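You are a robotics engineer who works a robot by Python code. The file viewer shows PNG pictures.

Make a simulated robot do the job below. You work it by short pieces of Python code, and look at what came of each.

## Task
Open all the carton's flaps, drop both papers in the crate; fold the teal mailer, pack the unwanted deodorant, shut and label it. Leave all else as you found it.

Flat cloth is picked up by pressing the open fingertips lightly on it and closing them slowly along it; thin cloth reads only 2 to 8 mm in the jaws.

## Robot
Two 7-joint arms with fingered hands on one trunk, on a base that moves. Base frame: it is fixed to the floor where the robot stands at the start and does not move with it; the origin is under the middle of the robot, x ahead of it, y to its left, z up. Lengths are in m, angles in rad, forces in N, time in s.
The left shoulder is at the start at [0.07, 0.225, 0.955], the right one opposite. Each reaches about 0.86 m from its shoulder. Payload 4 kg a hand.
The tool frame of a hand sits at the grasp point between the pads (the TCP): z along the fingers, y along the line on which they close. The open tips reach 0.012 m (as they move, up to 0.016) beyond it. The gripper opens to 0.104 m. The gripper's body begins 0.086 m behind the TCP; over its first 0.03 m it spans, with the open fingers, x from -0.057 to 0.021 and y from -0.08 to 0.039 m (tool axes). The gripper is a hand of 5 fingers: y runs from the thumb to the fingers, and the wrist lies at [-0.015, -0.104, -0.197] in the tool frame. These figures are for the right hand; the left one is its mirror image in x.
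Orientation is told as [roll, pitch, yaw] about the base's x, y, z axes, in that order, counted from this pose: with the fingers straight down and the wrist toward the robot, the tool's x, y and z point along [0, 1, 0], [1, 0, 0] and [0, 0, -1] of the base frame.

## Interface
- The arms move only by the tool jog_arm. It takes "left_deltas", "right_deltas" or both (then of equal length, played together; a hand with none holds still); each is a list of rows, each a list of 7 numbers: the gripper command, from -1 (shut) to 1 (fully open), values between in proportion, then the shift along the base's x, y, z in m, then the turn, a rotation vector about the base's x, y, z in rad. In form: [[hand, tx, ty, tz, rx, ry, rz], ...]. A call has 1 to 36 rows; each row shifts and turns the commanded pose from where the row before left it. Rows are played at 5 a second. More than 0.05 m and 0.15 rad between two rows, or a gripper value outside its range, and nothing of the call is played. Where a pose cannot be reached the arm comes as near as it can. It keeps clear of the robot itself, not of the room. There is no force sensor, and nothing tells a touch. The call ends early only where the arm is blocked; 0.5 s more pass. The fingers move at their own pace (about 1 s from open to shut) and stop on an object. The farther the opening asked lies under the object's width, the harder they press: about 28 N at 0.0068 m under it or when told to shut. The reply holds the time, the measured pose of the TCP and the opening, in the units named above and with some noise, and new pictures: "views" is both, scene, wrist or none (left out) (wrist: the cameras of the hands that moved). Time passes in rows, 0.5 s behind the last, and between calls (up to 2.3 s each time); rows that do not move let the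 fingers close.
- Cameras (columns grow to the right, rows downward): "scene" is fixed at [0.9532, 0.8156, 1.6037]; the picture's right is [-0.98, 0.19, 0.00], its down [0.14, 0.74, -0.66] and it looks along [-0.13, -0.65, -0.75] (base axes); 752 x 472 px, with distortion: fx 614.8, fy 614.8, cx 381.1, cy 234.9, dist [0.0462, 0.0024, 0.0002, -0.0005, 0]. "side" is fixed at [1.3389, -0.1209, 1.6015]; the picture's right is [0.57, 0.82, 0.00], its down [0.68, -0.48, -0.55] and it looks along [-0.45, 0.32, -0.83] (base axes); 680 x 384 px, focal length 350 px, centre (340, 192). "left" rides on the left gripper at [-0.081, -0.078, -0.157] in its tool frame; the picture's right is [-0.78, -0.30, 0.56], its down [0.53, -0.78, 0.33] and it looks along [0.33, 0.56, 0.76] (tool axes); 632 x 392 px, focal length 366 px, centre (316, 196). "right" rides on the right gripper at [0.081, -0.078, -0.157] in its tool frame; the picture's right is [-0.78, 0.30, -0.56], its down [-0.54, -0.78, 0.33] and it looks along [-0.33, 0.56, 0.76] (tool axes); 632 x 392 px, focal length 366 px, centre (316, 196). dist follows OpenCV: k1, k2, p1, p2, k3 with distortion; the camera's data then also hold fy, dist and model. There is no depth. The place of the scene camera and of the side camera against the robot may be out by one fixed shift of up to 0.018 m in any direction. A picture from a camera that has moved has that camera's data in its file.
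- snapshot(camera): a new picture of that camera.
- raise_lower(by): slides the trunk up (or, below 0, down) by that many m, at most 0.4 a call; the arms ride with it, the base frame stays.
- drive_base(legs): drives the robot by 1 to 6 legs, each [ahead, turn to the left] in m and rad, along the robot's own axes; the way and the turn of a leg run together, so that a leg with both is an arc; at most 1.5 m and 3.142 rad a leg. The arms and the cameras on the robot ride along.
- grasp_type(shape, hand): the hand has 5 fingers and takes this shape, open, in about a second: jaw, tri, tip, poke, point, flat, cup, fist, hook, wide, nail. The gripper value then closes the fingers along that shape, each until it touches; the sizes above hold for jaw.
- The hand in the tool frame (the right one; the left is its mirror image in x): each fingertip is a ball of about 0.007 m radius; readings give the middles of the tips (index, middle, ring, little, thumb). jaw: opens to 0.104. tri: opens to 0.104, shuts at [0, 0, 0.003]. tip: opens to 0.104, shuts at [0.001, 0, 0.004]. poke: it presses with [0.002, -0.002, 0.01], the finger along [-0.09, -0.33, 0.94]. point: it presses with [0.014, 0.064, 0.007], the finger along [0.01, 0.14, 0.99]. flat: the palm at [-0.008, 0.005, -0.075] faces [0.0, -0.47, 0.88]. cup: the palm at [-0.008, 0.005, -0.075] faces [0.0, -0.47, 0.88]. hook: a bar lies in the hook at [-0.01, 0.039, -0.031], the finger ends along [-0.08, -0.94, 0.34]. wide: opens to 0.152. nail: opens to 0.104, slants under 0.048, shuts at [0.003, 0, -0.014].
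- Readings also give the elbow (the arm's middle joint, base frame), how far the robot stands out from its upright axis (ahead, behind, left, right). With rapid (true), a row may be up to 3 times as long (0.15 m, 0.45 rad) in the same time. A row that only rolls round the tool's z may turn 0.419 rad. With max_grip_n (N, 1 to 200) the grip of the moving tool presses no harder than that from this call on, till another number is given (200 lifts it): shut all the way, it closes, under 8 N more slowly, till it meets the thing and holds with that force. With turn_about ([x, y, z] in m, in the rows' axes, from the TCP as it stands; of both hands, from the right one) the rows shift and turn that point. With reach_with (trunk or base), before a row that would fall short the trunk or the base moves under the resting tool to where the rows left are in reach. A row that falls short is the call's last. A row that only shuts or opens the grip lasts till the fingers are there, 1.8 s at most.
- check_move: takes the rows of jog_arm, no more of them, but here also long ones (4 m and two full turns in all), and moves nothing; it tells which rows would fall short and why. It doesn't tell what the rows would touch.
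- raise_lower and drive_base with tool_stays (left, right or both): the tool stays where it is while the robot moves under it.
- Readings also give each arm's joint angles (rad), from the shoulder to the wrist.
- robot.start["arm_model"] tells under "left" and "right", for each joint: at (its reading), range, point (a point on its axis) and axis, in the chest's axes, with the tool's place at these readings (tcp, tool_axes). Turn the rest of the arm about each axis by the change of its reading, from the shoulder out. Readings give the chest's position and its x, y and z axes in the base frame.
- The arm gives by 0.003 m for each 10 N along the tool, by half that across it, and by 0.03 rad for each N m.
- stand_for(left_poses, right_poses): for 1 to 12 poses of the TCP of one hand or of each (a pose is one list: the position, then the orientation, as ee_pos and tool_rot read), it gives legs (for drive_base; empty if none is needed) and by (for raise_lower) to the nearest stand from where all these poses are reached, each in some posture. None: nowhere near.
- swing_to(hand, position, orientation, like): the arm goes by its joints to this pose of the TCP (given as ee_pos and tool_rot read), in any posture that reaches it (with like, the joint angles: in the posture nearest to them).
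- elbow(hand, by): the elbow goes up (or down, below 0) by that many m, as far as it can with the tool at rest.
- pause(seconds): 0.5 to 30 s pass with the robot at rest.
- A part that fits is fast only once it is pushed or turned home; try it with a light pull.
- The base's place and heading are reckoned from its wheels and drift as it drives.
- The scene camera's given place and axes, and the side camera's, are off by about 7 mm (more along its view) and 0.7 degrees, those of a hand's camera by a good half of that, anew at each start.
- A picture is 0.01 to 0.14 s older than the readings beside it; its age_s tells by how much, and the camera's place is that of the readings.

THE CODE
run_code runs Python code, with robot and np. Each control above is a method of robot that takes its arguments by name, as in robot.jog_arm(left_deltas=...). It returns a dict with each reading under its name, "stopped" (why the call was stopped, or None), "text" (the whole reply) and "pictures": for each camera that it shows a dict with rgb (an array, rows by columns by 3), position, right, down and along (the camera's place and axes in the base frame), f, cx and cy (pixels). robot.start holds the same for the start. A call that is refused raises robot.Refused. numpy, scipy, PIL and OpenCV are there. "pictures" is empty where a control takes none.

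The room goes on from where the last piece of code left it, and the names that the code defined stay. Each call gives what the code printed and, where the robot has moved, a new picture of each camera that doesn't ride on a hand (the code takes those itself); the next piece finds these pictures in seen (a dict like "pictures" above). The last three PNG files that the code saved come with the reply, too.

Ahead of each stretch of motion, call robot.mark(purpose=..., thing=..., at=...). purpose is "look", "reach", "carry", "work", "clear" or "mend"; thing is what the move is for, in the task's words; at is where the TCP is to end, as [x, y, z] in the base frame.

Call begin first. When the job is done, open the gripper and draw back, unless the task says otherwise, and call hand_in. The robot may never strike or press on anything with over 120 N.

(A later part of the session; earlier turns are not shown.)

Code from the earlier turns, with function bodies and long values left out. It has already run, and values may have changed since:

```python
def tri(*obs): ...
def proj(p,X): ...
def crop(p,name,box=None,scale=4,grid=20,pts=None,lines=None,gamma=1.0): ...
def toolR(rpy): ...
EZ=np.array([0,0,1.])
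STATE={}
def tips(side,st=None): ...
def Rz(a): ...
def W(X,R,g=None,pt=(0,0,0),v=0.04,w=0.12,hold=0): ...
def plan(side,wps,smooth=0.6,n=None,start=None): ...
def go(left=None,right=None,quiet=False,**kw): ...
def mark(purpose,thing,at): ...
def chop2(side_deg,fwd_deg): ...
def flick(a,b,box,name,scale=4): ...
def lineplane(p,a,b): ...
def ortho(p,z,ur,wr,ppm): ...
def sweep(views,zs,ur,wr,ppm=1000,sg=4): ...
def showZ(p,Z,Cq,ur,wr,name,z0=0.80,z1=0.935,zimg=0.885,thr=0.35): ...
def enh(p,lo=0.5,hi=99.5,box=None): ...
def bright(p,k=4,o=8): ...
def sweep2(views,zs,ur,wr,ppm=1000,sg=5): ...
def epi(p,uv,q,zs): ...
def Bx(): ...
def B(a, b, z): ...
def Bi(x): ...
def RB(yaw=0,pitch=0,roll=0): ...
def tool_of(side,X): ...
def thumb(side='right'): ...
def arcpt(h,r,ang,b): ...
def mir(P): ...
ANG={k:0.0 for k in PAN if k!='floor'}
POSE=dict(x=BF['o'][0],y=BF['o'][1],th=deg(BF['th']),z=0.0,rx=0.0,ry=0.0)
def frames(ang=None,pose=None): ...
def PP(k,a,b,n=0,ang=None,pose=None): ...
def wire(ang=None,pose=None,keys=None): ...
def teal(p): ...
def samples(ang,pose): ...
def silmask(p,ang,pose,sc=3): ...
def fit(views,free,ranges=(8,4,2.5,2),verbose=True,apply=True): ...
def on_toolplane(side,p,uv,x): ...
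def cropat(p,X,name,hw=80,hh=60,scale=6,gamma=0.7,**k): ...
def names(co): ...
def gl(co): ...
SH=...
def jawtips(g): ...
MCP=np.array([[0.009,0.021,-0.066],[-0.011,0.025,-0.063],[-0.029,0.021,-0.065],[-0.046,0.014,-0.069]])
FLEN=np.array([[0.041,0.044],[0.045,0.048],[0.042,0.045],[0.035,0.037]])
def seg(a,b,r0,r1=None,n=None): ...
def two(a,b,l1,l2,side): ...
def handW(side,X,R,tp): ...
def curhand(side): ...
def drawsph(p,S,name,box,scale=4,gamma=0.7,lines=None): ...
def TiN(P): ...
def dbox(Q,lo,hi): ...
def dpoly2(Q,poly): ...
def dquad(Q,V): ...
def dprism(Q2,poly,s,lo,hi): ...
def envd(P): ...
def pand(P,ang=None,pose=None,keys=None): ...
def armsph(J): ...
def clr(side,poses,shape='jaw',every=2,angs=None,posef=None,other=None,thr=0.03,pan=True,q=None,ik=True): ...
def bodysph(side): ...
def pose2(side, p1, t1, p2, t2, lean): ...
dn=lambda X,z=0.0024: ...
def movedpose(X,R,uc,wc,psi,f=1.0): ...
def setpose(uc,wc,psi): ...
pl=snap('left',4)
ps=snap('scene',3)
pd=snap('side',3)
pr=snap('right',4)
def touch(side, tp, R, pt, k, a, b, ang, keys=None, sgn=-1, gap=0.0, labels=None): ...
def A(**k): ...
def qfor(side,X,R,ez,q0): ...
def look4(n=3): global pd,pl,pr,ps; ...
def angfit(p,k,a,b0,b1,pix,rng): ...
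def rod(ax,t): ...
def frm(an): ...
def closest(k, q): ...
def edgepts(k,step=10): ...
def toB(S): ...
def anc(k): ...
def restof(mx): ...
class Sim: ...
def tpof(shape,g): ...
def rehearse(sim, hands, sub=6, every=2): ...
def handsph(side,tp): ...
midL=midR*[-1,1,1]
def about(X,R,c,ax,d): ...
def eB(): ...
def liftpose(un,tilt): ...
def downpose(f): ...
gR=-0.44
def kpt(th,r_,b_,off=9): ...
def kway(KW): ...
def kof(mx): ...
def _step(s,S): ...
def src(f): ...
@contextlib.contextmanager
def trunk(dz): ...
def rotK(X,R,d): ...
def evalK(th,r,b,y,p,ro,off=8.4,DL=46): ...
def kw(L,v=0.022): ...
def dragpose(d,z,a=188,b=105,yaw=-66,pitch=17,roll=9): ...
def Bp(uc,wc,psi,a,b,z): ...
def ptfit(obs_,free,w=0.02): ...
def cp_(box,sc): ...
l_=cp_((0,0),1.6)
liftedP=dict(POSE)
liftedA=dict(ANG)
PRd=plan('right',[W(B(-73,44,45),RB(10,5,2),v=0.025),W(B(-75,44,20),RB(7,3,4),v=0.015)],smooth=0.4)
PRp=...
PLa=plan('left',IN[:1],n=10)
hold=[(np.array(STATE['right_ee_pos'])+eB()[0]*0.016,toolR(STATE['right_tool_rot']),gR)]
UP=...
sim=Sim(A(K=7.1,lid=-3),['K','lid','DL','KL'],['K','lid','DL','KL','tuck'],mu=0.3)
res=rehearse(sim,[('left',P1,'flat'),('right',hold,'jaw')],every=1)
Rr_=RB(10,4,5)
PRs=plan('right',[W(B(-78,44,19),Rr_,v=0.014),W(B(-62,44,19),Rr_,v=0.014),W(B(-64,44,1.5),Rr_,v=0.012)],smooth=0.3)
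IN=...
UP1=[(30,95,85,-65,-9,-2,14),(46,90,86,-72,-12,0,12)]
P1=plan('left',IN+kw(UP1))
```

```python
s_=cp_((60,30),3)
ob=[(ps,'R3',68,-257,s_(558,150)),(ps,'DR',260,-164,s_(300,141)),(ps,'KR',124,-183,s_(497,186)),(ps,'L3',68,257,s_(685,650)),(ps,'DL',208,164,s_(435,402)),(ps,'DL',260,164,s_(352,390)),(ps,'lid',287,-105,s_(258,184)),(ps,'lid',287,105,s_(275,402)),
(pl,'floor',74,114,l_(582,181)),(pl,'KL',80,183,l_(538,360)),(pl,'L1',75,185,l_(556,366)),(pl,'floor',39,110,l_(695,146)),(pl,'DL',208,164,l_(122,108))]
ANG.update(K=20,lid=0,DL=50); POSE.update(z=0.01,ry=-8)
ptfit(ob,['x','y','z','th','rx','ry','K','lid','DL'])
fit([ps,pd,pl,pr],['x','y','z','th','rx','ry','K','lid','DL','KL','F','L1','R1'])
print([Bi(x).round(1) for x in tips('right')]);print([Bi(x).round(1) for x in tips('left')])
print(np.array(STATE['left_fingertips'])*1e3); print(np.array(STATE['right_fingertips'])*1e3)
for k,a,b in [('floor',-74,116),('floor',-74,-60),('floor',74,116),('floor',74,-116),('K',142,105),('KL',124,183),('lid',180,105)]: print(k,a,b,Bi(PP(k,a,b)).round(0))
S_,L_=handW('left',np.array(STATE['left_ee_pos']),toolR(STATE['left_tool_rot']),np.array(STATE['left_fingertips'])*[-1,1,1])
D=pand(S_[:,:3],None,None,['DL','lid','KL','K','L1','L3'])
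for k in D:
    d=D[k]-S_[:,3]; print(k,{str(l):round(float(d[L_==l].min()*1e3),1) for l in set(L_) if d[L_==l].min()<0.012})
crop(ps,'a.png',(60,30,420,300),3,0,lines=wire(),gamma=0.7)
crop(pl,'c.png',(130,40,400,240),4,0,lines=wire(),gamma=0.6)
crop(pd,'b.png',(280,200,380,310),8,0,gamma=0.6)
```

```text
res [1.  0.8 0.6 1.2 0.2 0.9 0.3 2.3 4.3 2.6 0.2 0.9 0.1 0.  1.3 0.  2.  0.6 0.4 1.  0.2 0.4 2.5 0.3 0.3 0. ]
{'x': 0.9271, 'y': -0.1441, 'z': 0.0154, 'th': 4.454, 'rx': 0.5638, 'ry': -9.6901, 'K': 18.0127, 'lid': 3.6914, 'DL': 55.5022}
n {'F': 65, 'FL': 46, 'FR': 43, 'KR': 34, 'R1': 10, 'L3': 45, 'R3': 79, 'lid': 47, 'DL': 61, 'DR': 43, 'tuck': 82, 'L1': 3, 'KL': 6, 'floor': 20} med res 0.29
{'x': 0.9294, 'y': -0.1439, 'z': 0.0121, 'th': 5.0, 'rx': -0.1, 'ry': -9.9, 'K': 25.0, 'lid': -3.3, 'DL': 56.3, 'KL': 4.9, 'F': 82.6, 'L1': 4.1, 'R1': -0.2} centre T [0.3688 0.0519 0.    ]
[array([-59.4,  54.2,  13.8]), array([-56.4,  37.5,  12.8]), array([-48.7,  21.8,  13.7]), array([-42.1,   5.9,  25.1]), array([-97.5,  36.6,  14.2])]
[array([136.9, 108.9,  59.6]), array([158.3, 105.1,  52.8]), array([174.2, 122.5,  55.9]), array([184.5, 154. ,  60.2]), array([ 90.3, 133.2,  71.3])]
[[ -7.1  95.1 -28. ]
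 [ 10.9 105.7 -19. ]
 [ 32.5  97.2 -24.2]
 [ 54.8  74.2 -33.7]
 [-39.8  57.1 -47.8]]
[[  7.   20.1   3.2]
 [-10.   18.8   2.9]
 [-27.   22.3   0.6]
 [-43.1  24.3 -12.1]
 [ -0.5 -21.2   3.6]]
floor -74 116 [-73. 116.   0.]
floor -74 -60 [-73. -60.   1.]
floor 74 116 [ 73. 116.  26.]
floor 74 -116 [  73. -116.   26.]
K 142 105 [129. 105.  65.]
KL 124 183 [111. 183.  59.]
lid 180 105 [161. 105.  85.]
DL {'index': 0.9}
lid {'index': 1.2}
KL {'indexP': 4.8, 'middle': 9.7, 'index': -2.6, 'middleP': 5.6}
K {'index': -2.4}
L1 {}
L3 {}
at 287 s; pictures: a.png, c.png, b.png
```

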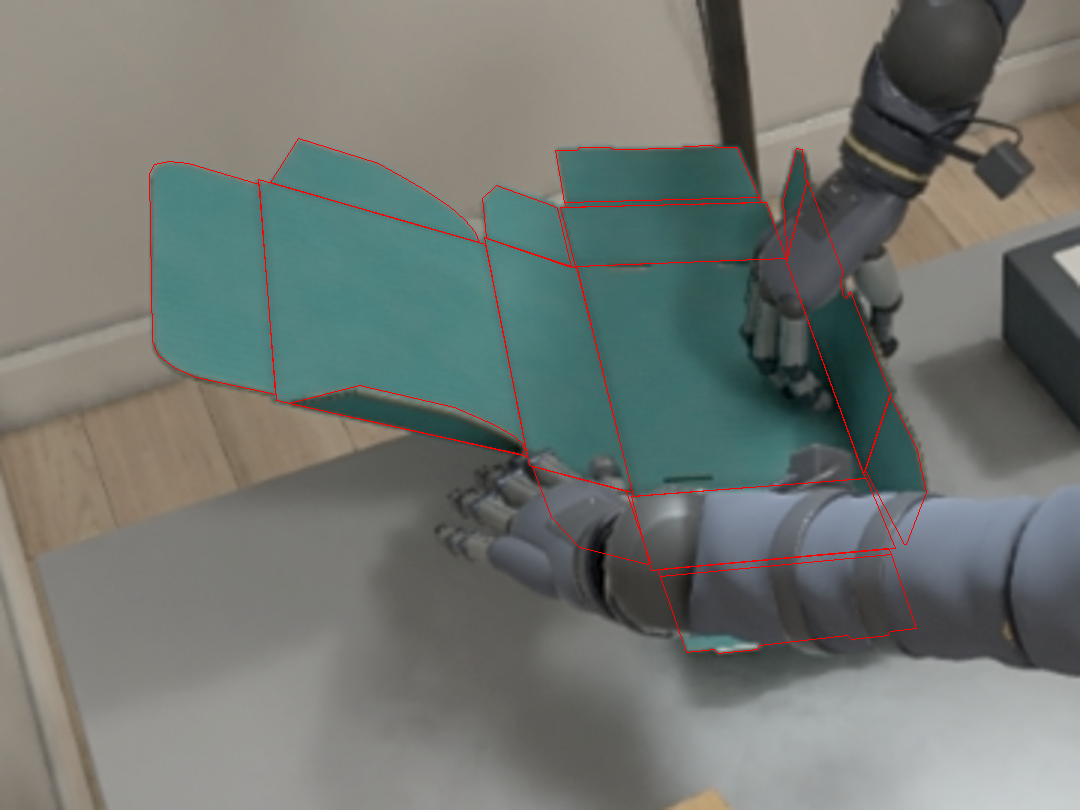

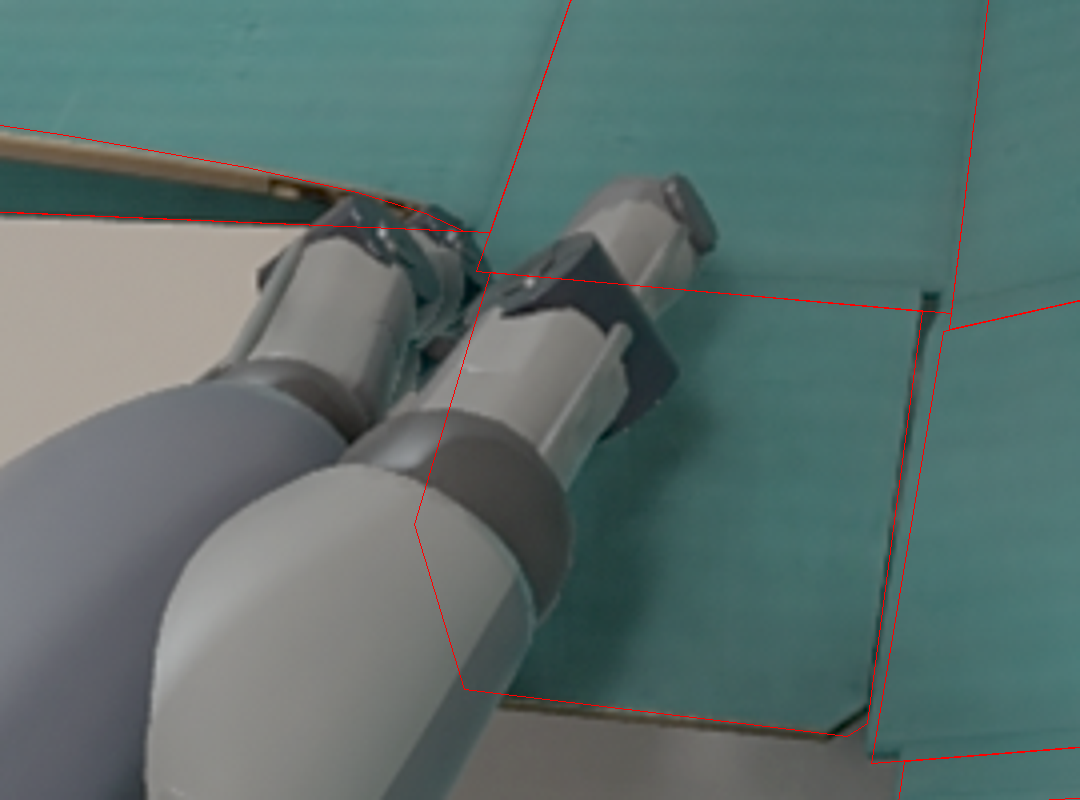

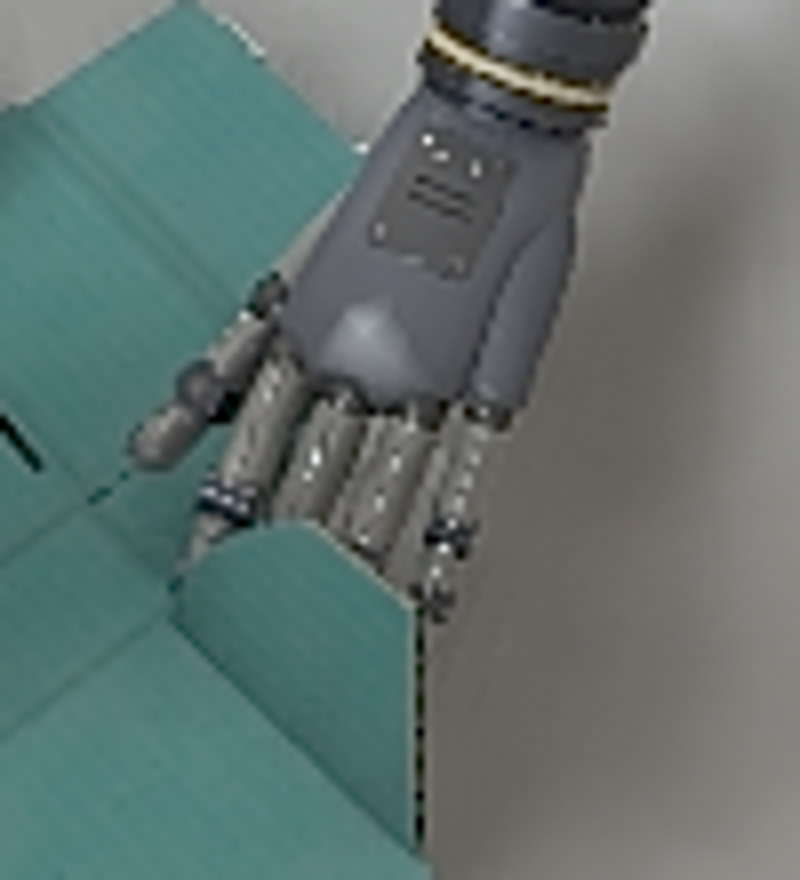

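```python
print(MCP,FLEN); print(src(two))
Xm=np.array(STATE['left_ee_pos']); Rm=toolR(STATE['left_tool_rot']); tpm=np.array(STATE['left_fingertips'])*[-1,1,1]
def fingerlines(side,X,R,tp):
    Ls=[]
    for i in range(4):
        e=tp[i]-MCP[i]; p=two(MCP[i],tp[i],FLEN[i,0],FLEN[i,1],np.array([0,e[2],-e[1]]))
        Q=np.array([MCP[i],p,tp[i]])*([-1,1,1] if side=='left' else 1); Ls.append(X+Q@R.T)
    return Ls
Ls=fingerlines('left',Xm,Rm,tpm)
for L in Ls: print([Bi(x).round(0) for x in L])
pts=np.concatenate(Ls)
cropat(ps,Ls[1][1],'a.png',hw=45,hh=35,scale=12,gamma=0.6,pts=pts,lines=Ls)
cropat(pd,Ls[1][1],'b.png',hw=35,hh=35,scale=12,gamma=0.6,pts=pts,lines=Ls)
crop(pl,'c.png',(130,40,400,240),4,0,lines=Ls,pts=pts,gamma=0.6)
```

```text
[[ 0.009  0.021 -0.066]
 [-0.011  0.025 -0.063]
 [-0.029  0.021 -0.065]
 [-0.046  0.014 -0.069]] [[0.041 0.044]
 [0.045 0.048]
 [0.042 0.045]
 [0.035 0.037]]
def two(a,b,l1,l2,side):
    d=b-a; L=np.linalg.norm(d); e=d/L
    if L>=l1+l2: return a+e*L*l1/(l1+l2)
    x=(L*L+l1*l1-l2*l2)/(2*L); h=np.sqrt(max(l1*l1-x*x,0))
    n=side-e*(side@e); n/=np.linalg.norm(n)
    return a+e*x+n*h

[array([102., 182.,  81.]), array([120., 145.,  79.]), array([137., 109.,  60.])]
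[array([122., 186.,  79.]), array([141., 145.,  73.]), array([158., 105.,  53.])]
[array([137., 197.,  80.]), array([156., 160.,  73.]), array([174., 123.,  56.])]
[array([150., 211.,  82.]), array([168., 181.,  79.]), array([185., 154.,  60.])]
at 287 s; pictures: a.png, b.png, c.png
```

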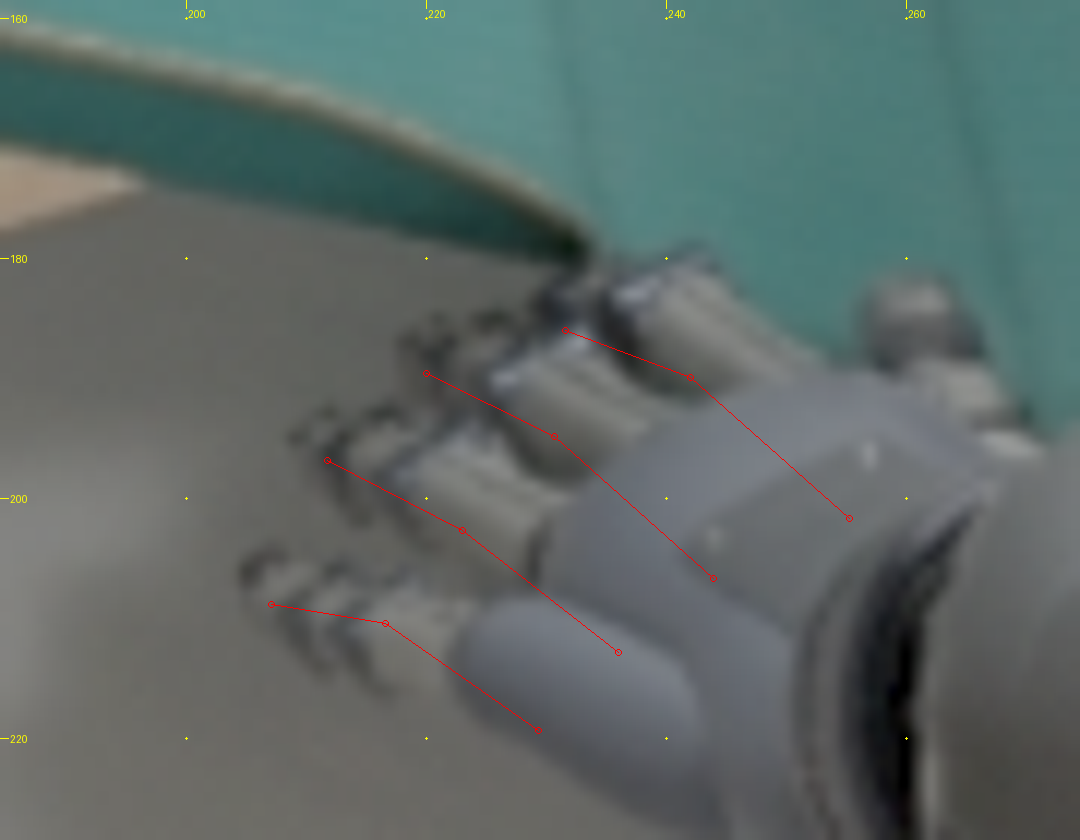

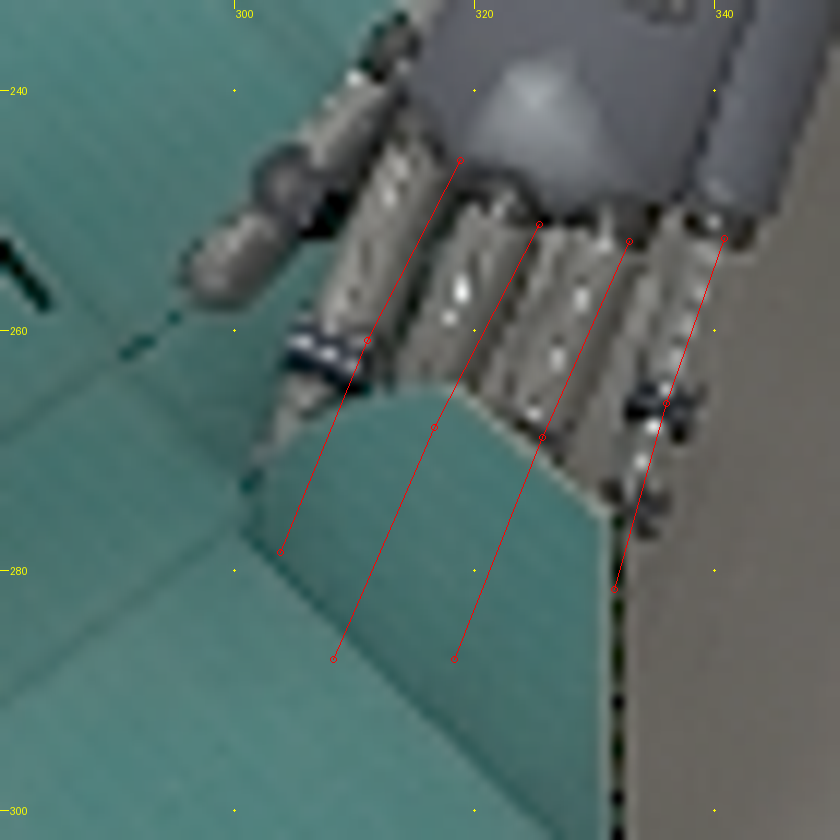

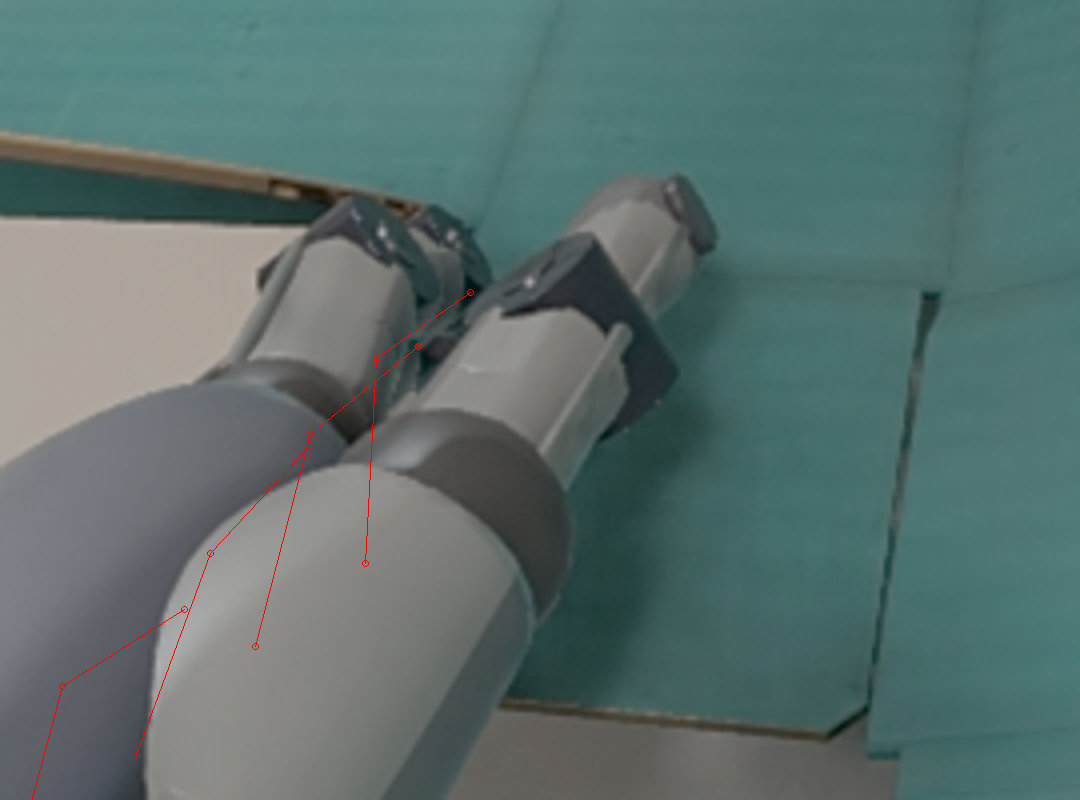

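```python
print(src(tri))
def totool(X,side='left'):
    return ((np.array(X)-np.array(STATE[side+'_ee_pos']))@toolR(STATE[side+'_tool_rot'])*1e3).round(1)
for nm,ob in {'ixPIP':[(ps,239.5,182.3),(pd,307.5,262),(pl,220,102)],'ixDIP':[(ps,232.5,183.8),(pd,301.5,272),(pl,240,100.8)],'ixMCP':[(pd,316.5,243),(pl,205,147.5)],
 'liPIP':[(ps,217,211),(pd,335.5,266.5)],'liDIP':[(ps,211.5,209.5),(pd,333.5,275)],'riPIP':[(ps,221,195.5),(pd,325.5,269)],'thIP':[(pd,305,248.5),(pl,275,119)],'thTip':[(pd,299,255),(pl,293,95),(ps,261,185.5)]}.items():
    o=tri(*ob); X=o[0] if isinstance(o,tuple) else o
    print(nm,totool(X),[np.round(proj(p,X[None])[0]-[u,v],1) for p,u,v in ob])
print(np.array(STATE['left_fingertips'])*1e3)
tp_=tips('left')
cropat(ps,Ls[1][1],'a.png',hw=45,hh=35,scale=12,gamma=0.6,pts=tp_)
crop(pr,'b.png',(250,100,500,392),4,20,pts=tips('right'),gamma=0.55)
cropat(ps,tips('right')[0]+0.04*EZ,'c.png',hw=40,hh=45,scale=12,gamma=0.6,pts=tips('right'))
```

```text
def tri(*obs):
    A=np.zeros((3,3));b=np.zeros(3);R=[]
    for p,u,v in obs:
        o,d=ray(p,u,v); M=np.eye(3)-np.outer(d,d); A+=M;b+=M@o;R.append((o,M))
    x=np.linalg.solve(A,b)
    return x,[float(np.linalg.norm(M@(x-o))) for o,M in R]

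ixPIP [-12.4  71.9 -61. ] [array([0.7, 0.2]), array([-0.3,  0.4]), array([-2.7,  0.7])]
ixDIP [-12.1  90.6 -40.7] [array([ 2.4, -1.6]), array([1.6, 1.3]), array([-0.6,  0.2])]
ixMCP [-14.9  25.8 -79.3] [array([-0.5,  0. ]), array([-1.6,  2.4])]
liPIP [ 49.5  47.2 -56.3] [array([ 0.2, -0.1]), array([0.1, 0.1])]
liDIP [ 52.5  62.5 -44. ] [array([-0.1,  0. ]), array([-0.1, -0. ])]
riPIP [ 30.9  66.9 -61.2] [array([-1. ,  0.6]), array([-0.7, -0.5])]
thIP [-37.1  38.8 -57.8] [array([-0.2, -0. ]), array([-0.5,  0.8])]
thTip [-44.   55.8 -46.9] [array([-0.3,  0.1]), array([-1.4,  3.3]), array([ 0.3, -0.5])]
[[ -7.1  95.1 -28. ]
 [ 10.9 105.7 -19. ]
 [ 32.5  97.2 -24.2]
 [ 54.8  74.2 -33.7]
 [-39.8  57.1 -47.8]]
at 287 s; pictures: a.png, b.png, c.png
```

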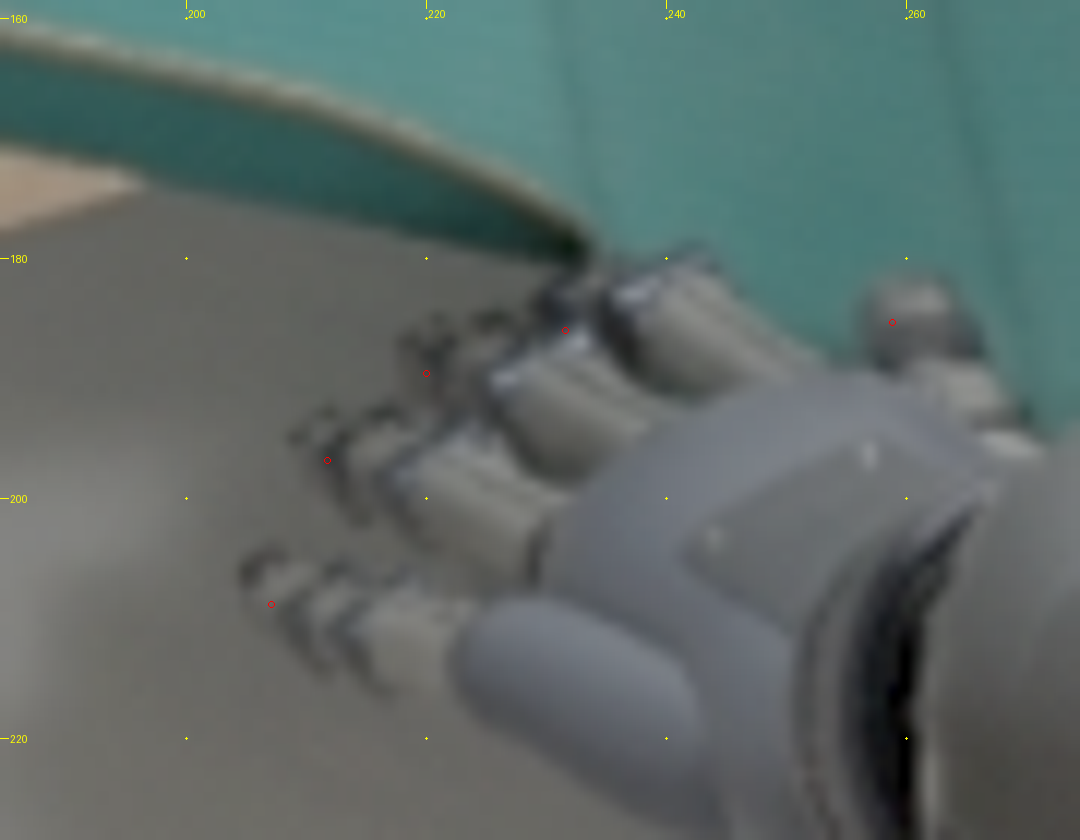

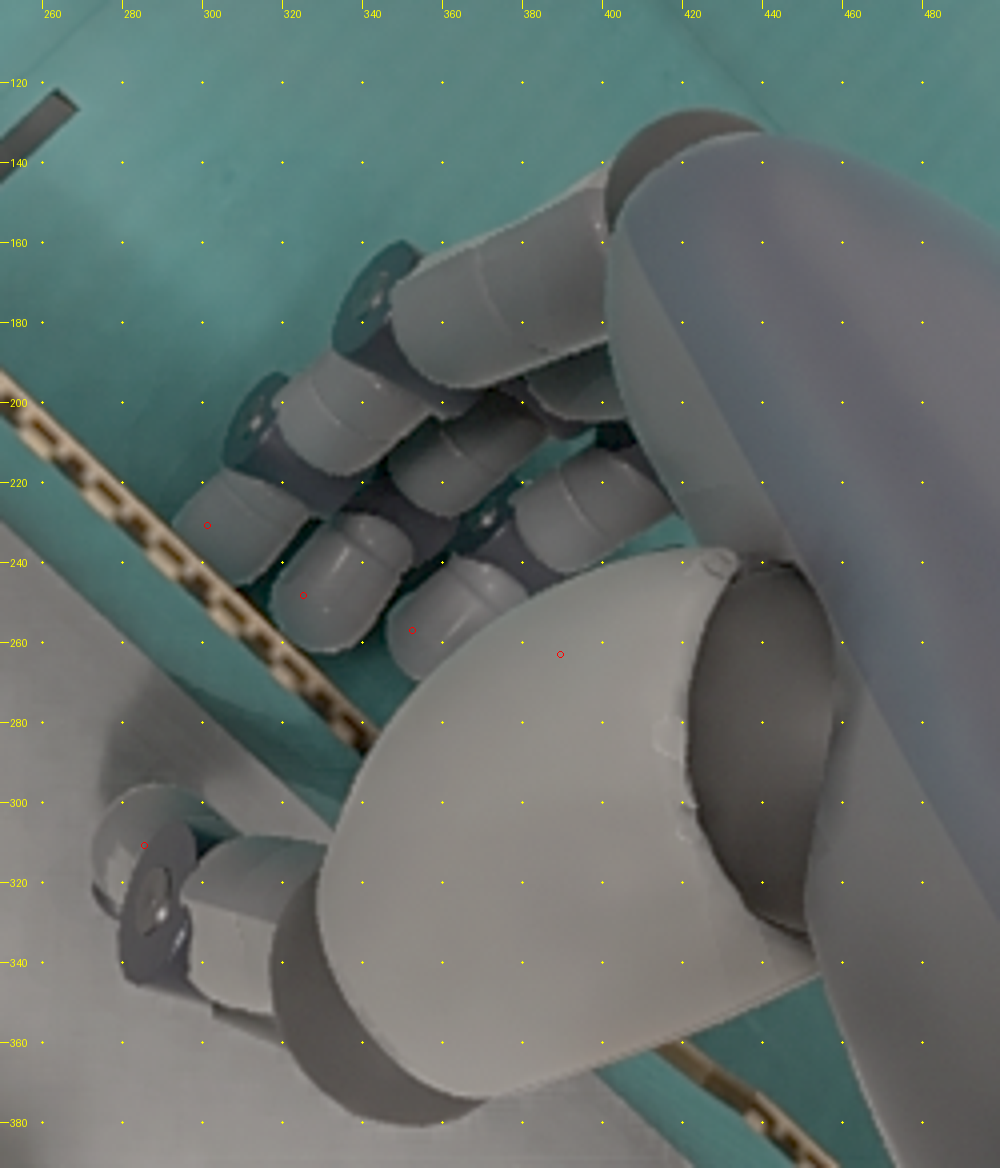

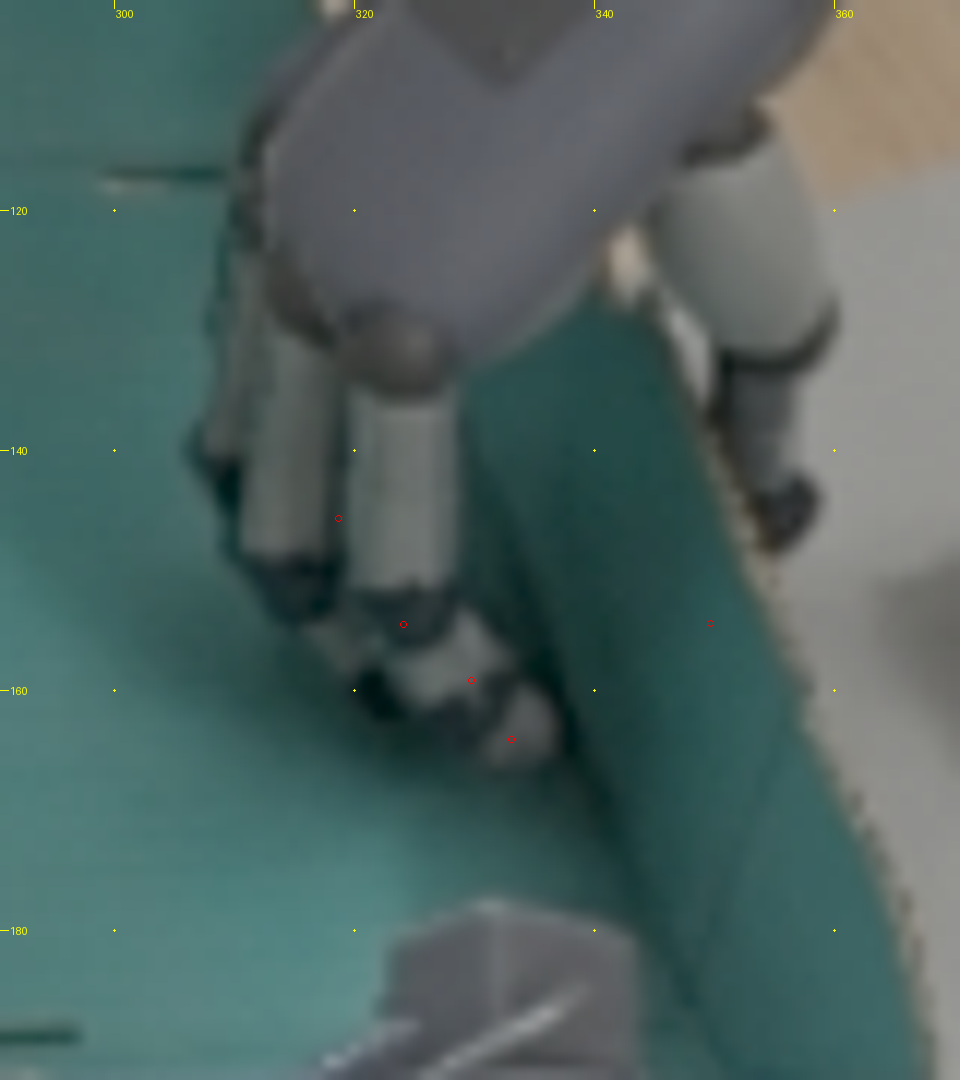

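```python
for nm,ob in {'ixMCP':[(pr,420,145),(ps,323.5,131)],'ixPIP':[(pr,353,183),(ps,324,153)],'ixDIP':[(pr,322,213),(ps,328.5,161)],'ixTip':[(pr,304,232),(ps,333.5,163)],
  'thIP':[(pr,301,331),(ps,355,144)],'thMCP':[(pr,346,346),(ps,355,130)],'thCMC':[(pr,440,287),(ps,351,112)]}.items():
    X,e=tri(*ob); print(nm,totool(X,'right'),np.round(e,4))
print(np.array(STATE['right_fingertips'])*1e3)
crop(pl,'a.png',(0,40,330,392),3,20,pts=tips('left'),gamma=0.55)
cropat(pd,tips('left')[0]+eB()[1]*0.09,'b.png',hw=45,hh=55,scale=10,gamma=0.6,pts=tips('left'))
cropat(pd,tips('right')[0]+0.04*EZ,'c.png',hw=50,hh=45,scale=10,gamma=0.6,pts=tips('right'))
```

```text
ixMCP [ 11.   29.4 -81.9] [0.0014 0.0014]
ixPIP [  7.8  35.9 -33.4] [0.001 0.001]
ixDIP [ 5.5 28.6 -8.4] [0.0007 0.0007]
ixTip [ 6.5 19.   1.1] [0.0002 0.0002]
thIP [  2.  -33.5 -19.4] [0.0011 0.0011]
thMCP [ -0.4 -38.9 -49.1] [0.0006 0.0006]
thCMC [ 11.8 -30.6 -99.4] [0.0013 0.0013]
[[  7.   20.1   3.2]
 [-10.   18.8   2.9]
 [-27.   22.3   0.6]
 [-43.1  24.3 -12.1]
 [ -0.5 -21.2   3.6]]
at 287 s; pictures: a.png, b.png, c.png
```

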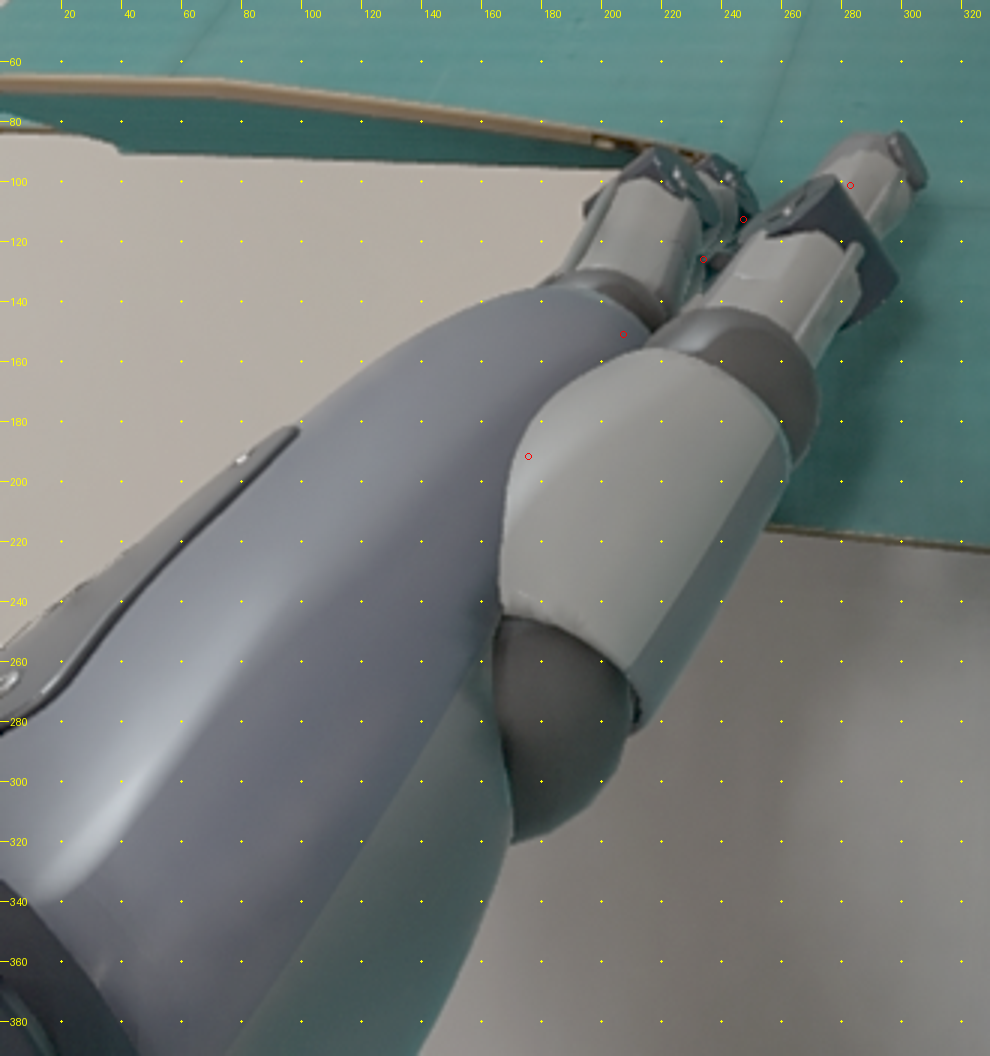

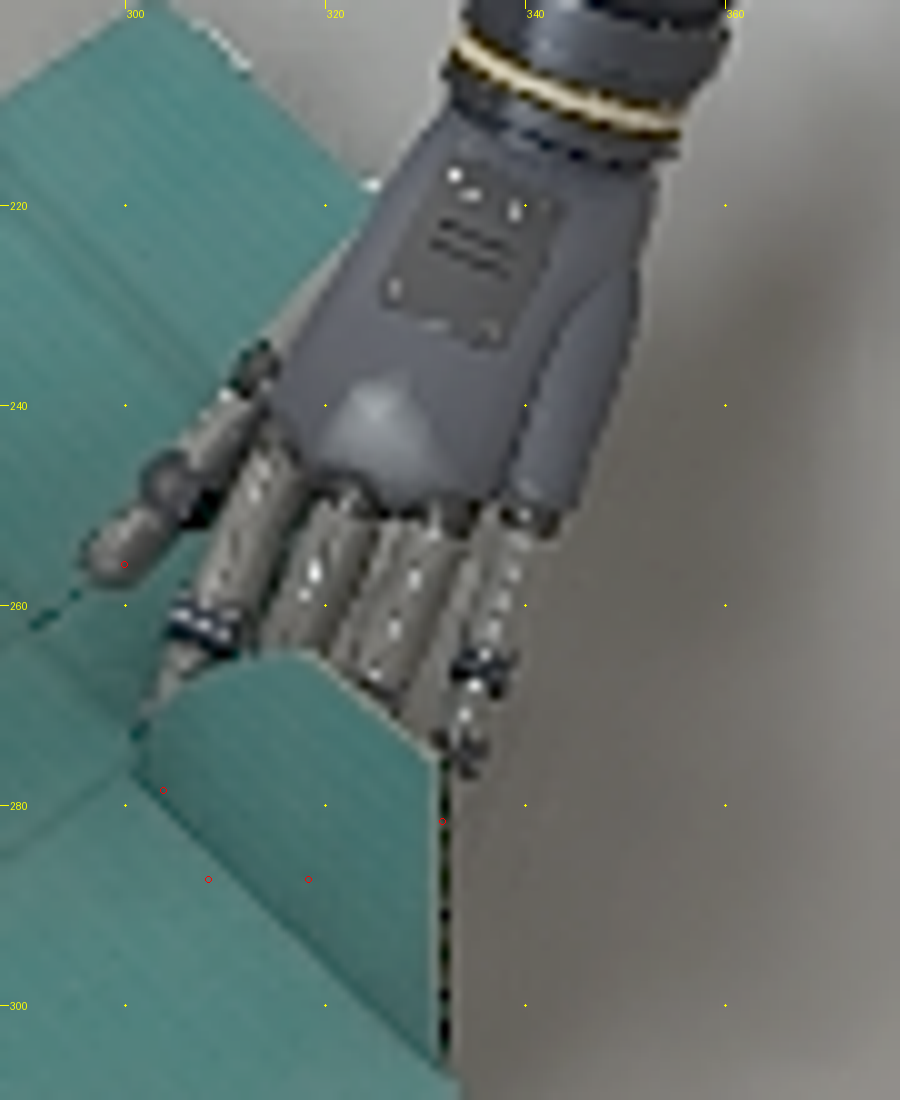

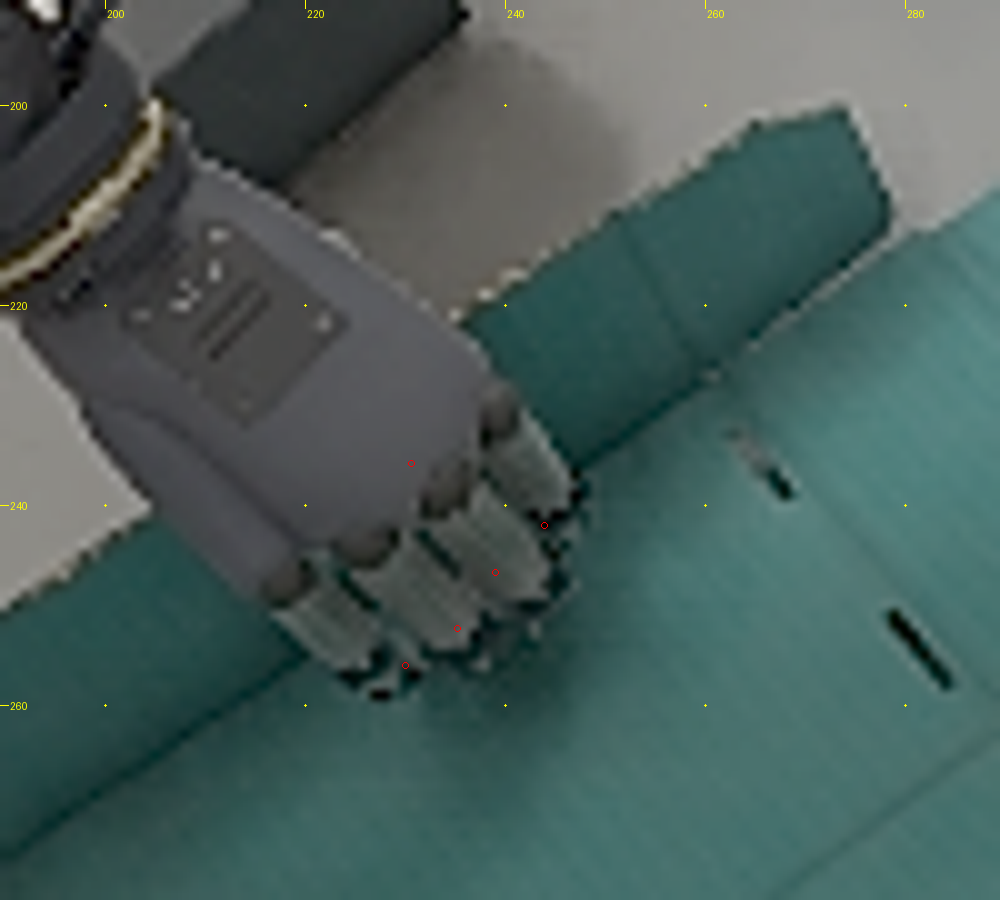

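```python
from scipy.optimize import brentq
MCP3=np.array([[11.5,27,-80],[-10,30.5,-77],[-31,26,-79],[-47,15,-78]])/1e3
LNK=np.array([[47,26,16.5],[52,29.5,17],[48.5,28,17],[39.5,20.5,15.5]])/1e3
CMC3=np.array([11.5,-30.5,-99.5])/1e3; LTH=np.array([52,30.5,25.5])/1e3
def chain(a,b,L,dors,k):
    d=b-a; D_=np.linalg.norm(d); e=d/D_; n=dors-e*(dors@e); n/=np.linalg.norm(n)
    def pts(p):
        an=np.array([0,p,p*(1+k)]); return np.cumsum(L*np.exp(-1j*an))
    p=0.0 if D_>=L.sum()-1e-6 else brentq(lambda p:abs(pts(p)[-1])-D_,0,1.9)
    z=pts(p); z=z/z[-1]*D_
    return [a]+[a+e*c.real+n*c.imag for c in z]
def skel(tp):
    F_=[]
    for i in range(4):
        e=tp[i]-MCP3[i]; F_.append(chain(MCP3[i],tp[i],LNK[i],np.array([0,e[2],-e[1]]),0.85))
    e=tp[4]-CMC3; dors=np.array([0,-1,0.]) if tp[4][1]<0.01 else np.array([1,-0.3,-0.3])
    F_.append(chain(CMC3,tp[4],LTH,dors,0.9)); return F_
_hc={}
def handsph(side,tp):
    key=(side,np.round(np.array(tp),5).tobytes())
    if key in _hc: return _hc[key][0].copy(),_hc[key][1]
    S=[];L=[]
    def add(s,l): S.append(s); L.extend([l]*len(s))
    F_=skel(np.array(tp))
    for i,nm in enumerate(['index','middle','ring','little']):
        m,p,d,t=F_[i]
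        add(seg(m,p,0.0105,0.009,10),nm+'P'); add(seg(p,d,0.009,0.008,7),nm+'M'); add(seg(d,t,0.008,0.0072,6),nm)
        add(seg(np.array([-0.017+0.65*(m[0]+0.018),-0.040,-0.117]),m,0.018,0.012,8),'palm')
    c,m,p,t=F_[4]
    add(seg(c,m,0.016,0.012,7),'thumbP'); add(seg(m,p,0.011,0.0095,7),'thumbM'); add(seg(p,t,0.0095,0.0078,8),'thumb')
    add(seg(np.array([-0.015,-0.05,-0.124]),np.array([-0.015,-0.104,-0.197]),0.03,0.042,6),'wrist')
    add(np.array([[0.086,-0.086,-0.168,0.02]]),'cam'); add(seg(np.array([0.086,-0.086,-0.168]),np.array([0.01,-0.075,-0.155]),0.007,0.007,10),'cam')
    S=np.concatenate(S)
    if side=='left': S[:,0]*=-1
    if len(_hc)>3000: _hc.clear()
    _hc[key]=(S,np.array(L)); return S.copy(),_hc[key][1]
def curskel(side):
    m=[-1,1,1] if side=='left' else [1,1,1]
    return [np.array(STATE[side+'_ee_pos'])+(np.array(f)*m)@toolR(STATE[side+'_tool_rot']).T for f in skel(np.array(STATE[side+'_fingertips'])*m)]
for f in skel(SH['flat']): print((np.array(f)*1e3).round(0).tolist())
for f in skel(SH['jawopen']): print((np.array(f)*1e3).round(0).tolist())
Ls=curskel('left'); Lr=curskel('right')
crop(pl,'a.png',(100,40,330,330),3,0,pts=np.concatenate(Ls),lines=Ls,gamma=0.55)
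cropat(ps,Ls[1][1],'b.png',hw=45,hh=35,scale=10,gamma=0.6,pts=np.concatenate(Ls),lines=Ls)
crop(pr,'c.png',(250,100,500,392),3,0,pts=np.concatenate(Lr),lines=Lr,gamma=0.55)
```

```text
[[12.0, 27.0, -80.0], [12.0, 69.0, -58.0], [12.0, 87.0, -40.0], [12.0, 96.0, -26.0]]
[[-10.0, 30.0, -77.0], [-10.0, 78.0, -55.0], [-11.0, 99.0, -35.0], [-11.0, 106.0, -20.0]]
[[-31.0, 26.0, -79.0], [-32.0, 70.0, -59.0], [-33.0, 90.0, -39.0], [-33.0, 97.0, -24.0]]
[[-47.0, 15.0, -78.0], [-51.0, 50.0, -61.0], [-53.0, 66.0, -48.0], [-55.0, 76.0, -36.0]]
[[12.0, -30.0, -100.0], [36.0, 9.0, -76.0], [42.0, 35.0, -61.0], [40.0, 56.0, -47.0]]
[[12.0, 27.0, -80.0], [9.0, 47.0, -38.0], [7.0, 56.0, -13.0], [6.0, 59.0, 3.0]]
[[-10.0, 30.0, -77.0], [-11.0, 67.0, -40.0], [-11.0, 68.0, -10.0], [-11.0, 59.0, 4.0]]
[[-31.0, 26.0, -79.0], [-29.0, 59.0, -44.0], [-28.0, 65.0, -16.0], [-28.0, 60.0, 0.0]]
[[-47.0, 15.0, -78.0], [-45.0, 45.0, -52.0], [-44.0, 55.0, -34.0], [-43.0, 57.0, -19.0]]
[[12.0, -30.0, -100.0], [6.0, -53.0, -53.0], [3.0, -60.0, -23.0], [0.0, -60.0, 2.0]]
at 287 s; pictures: a.png, b.png, c.png
```

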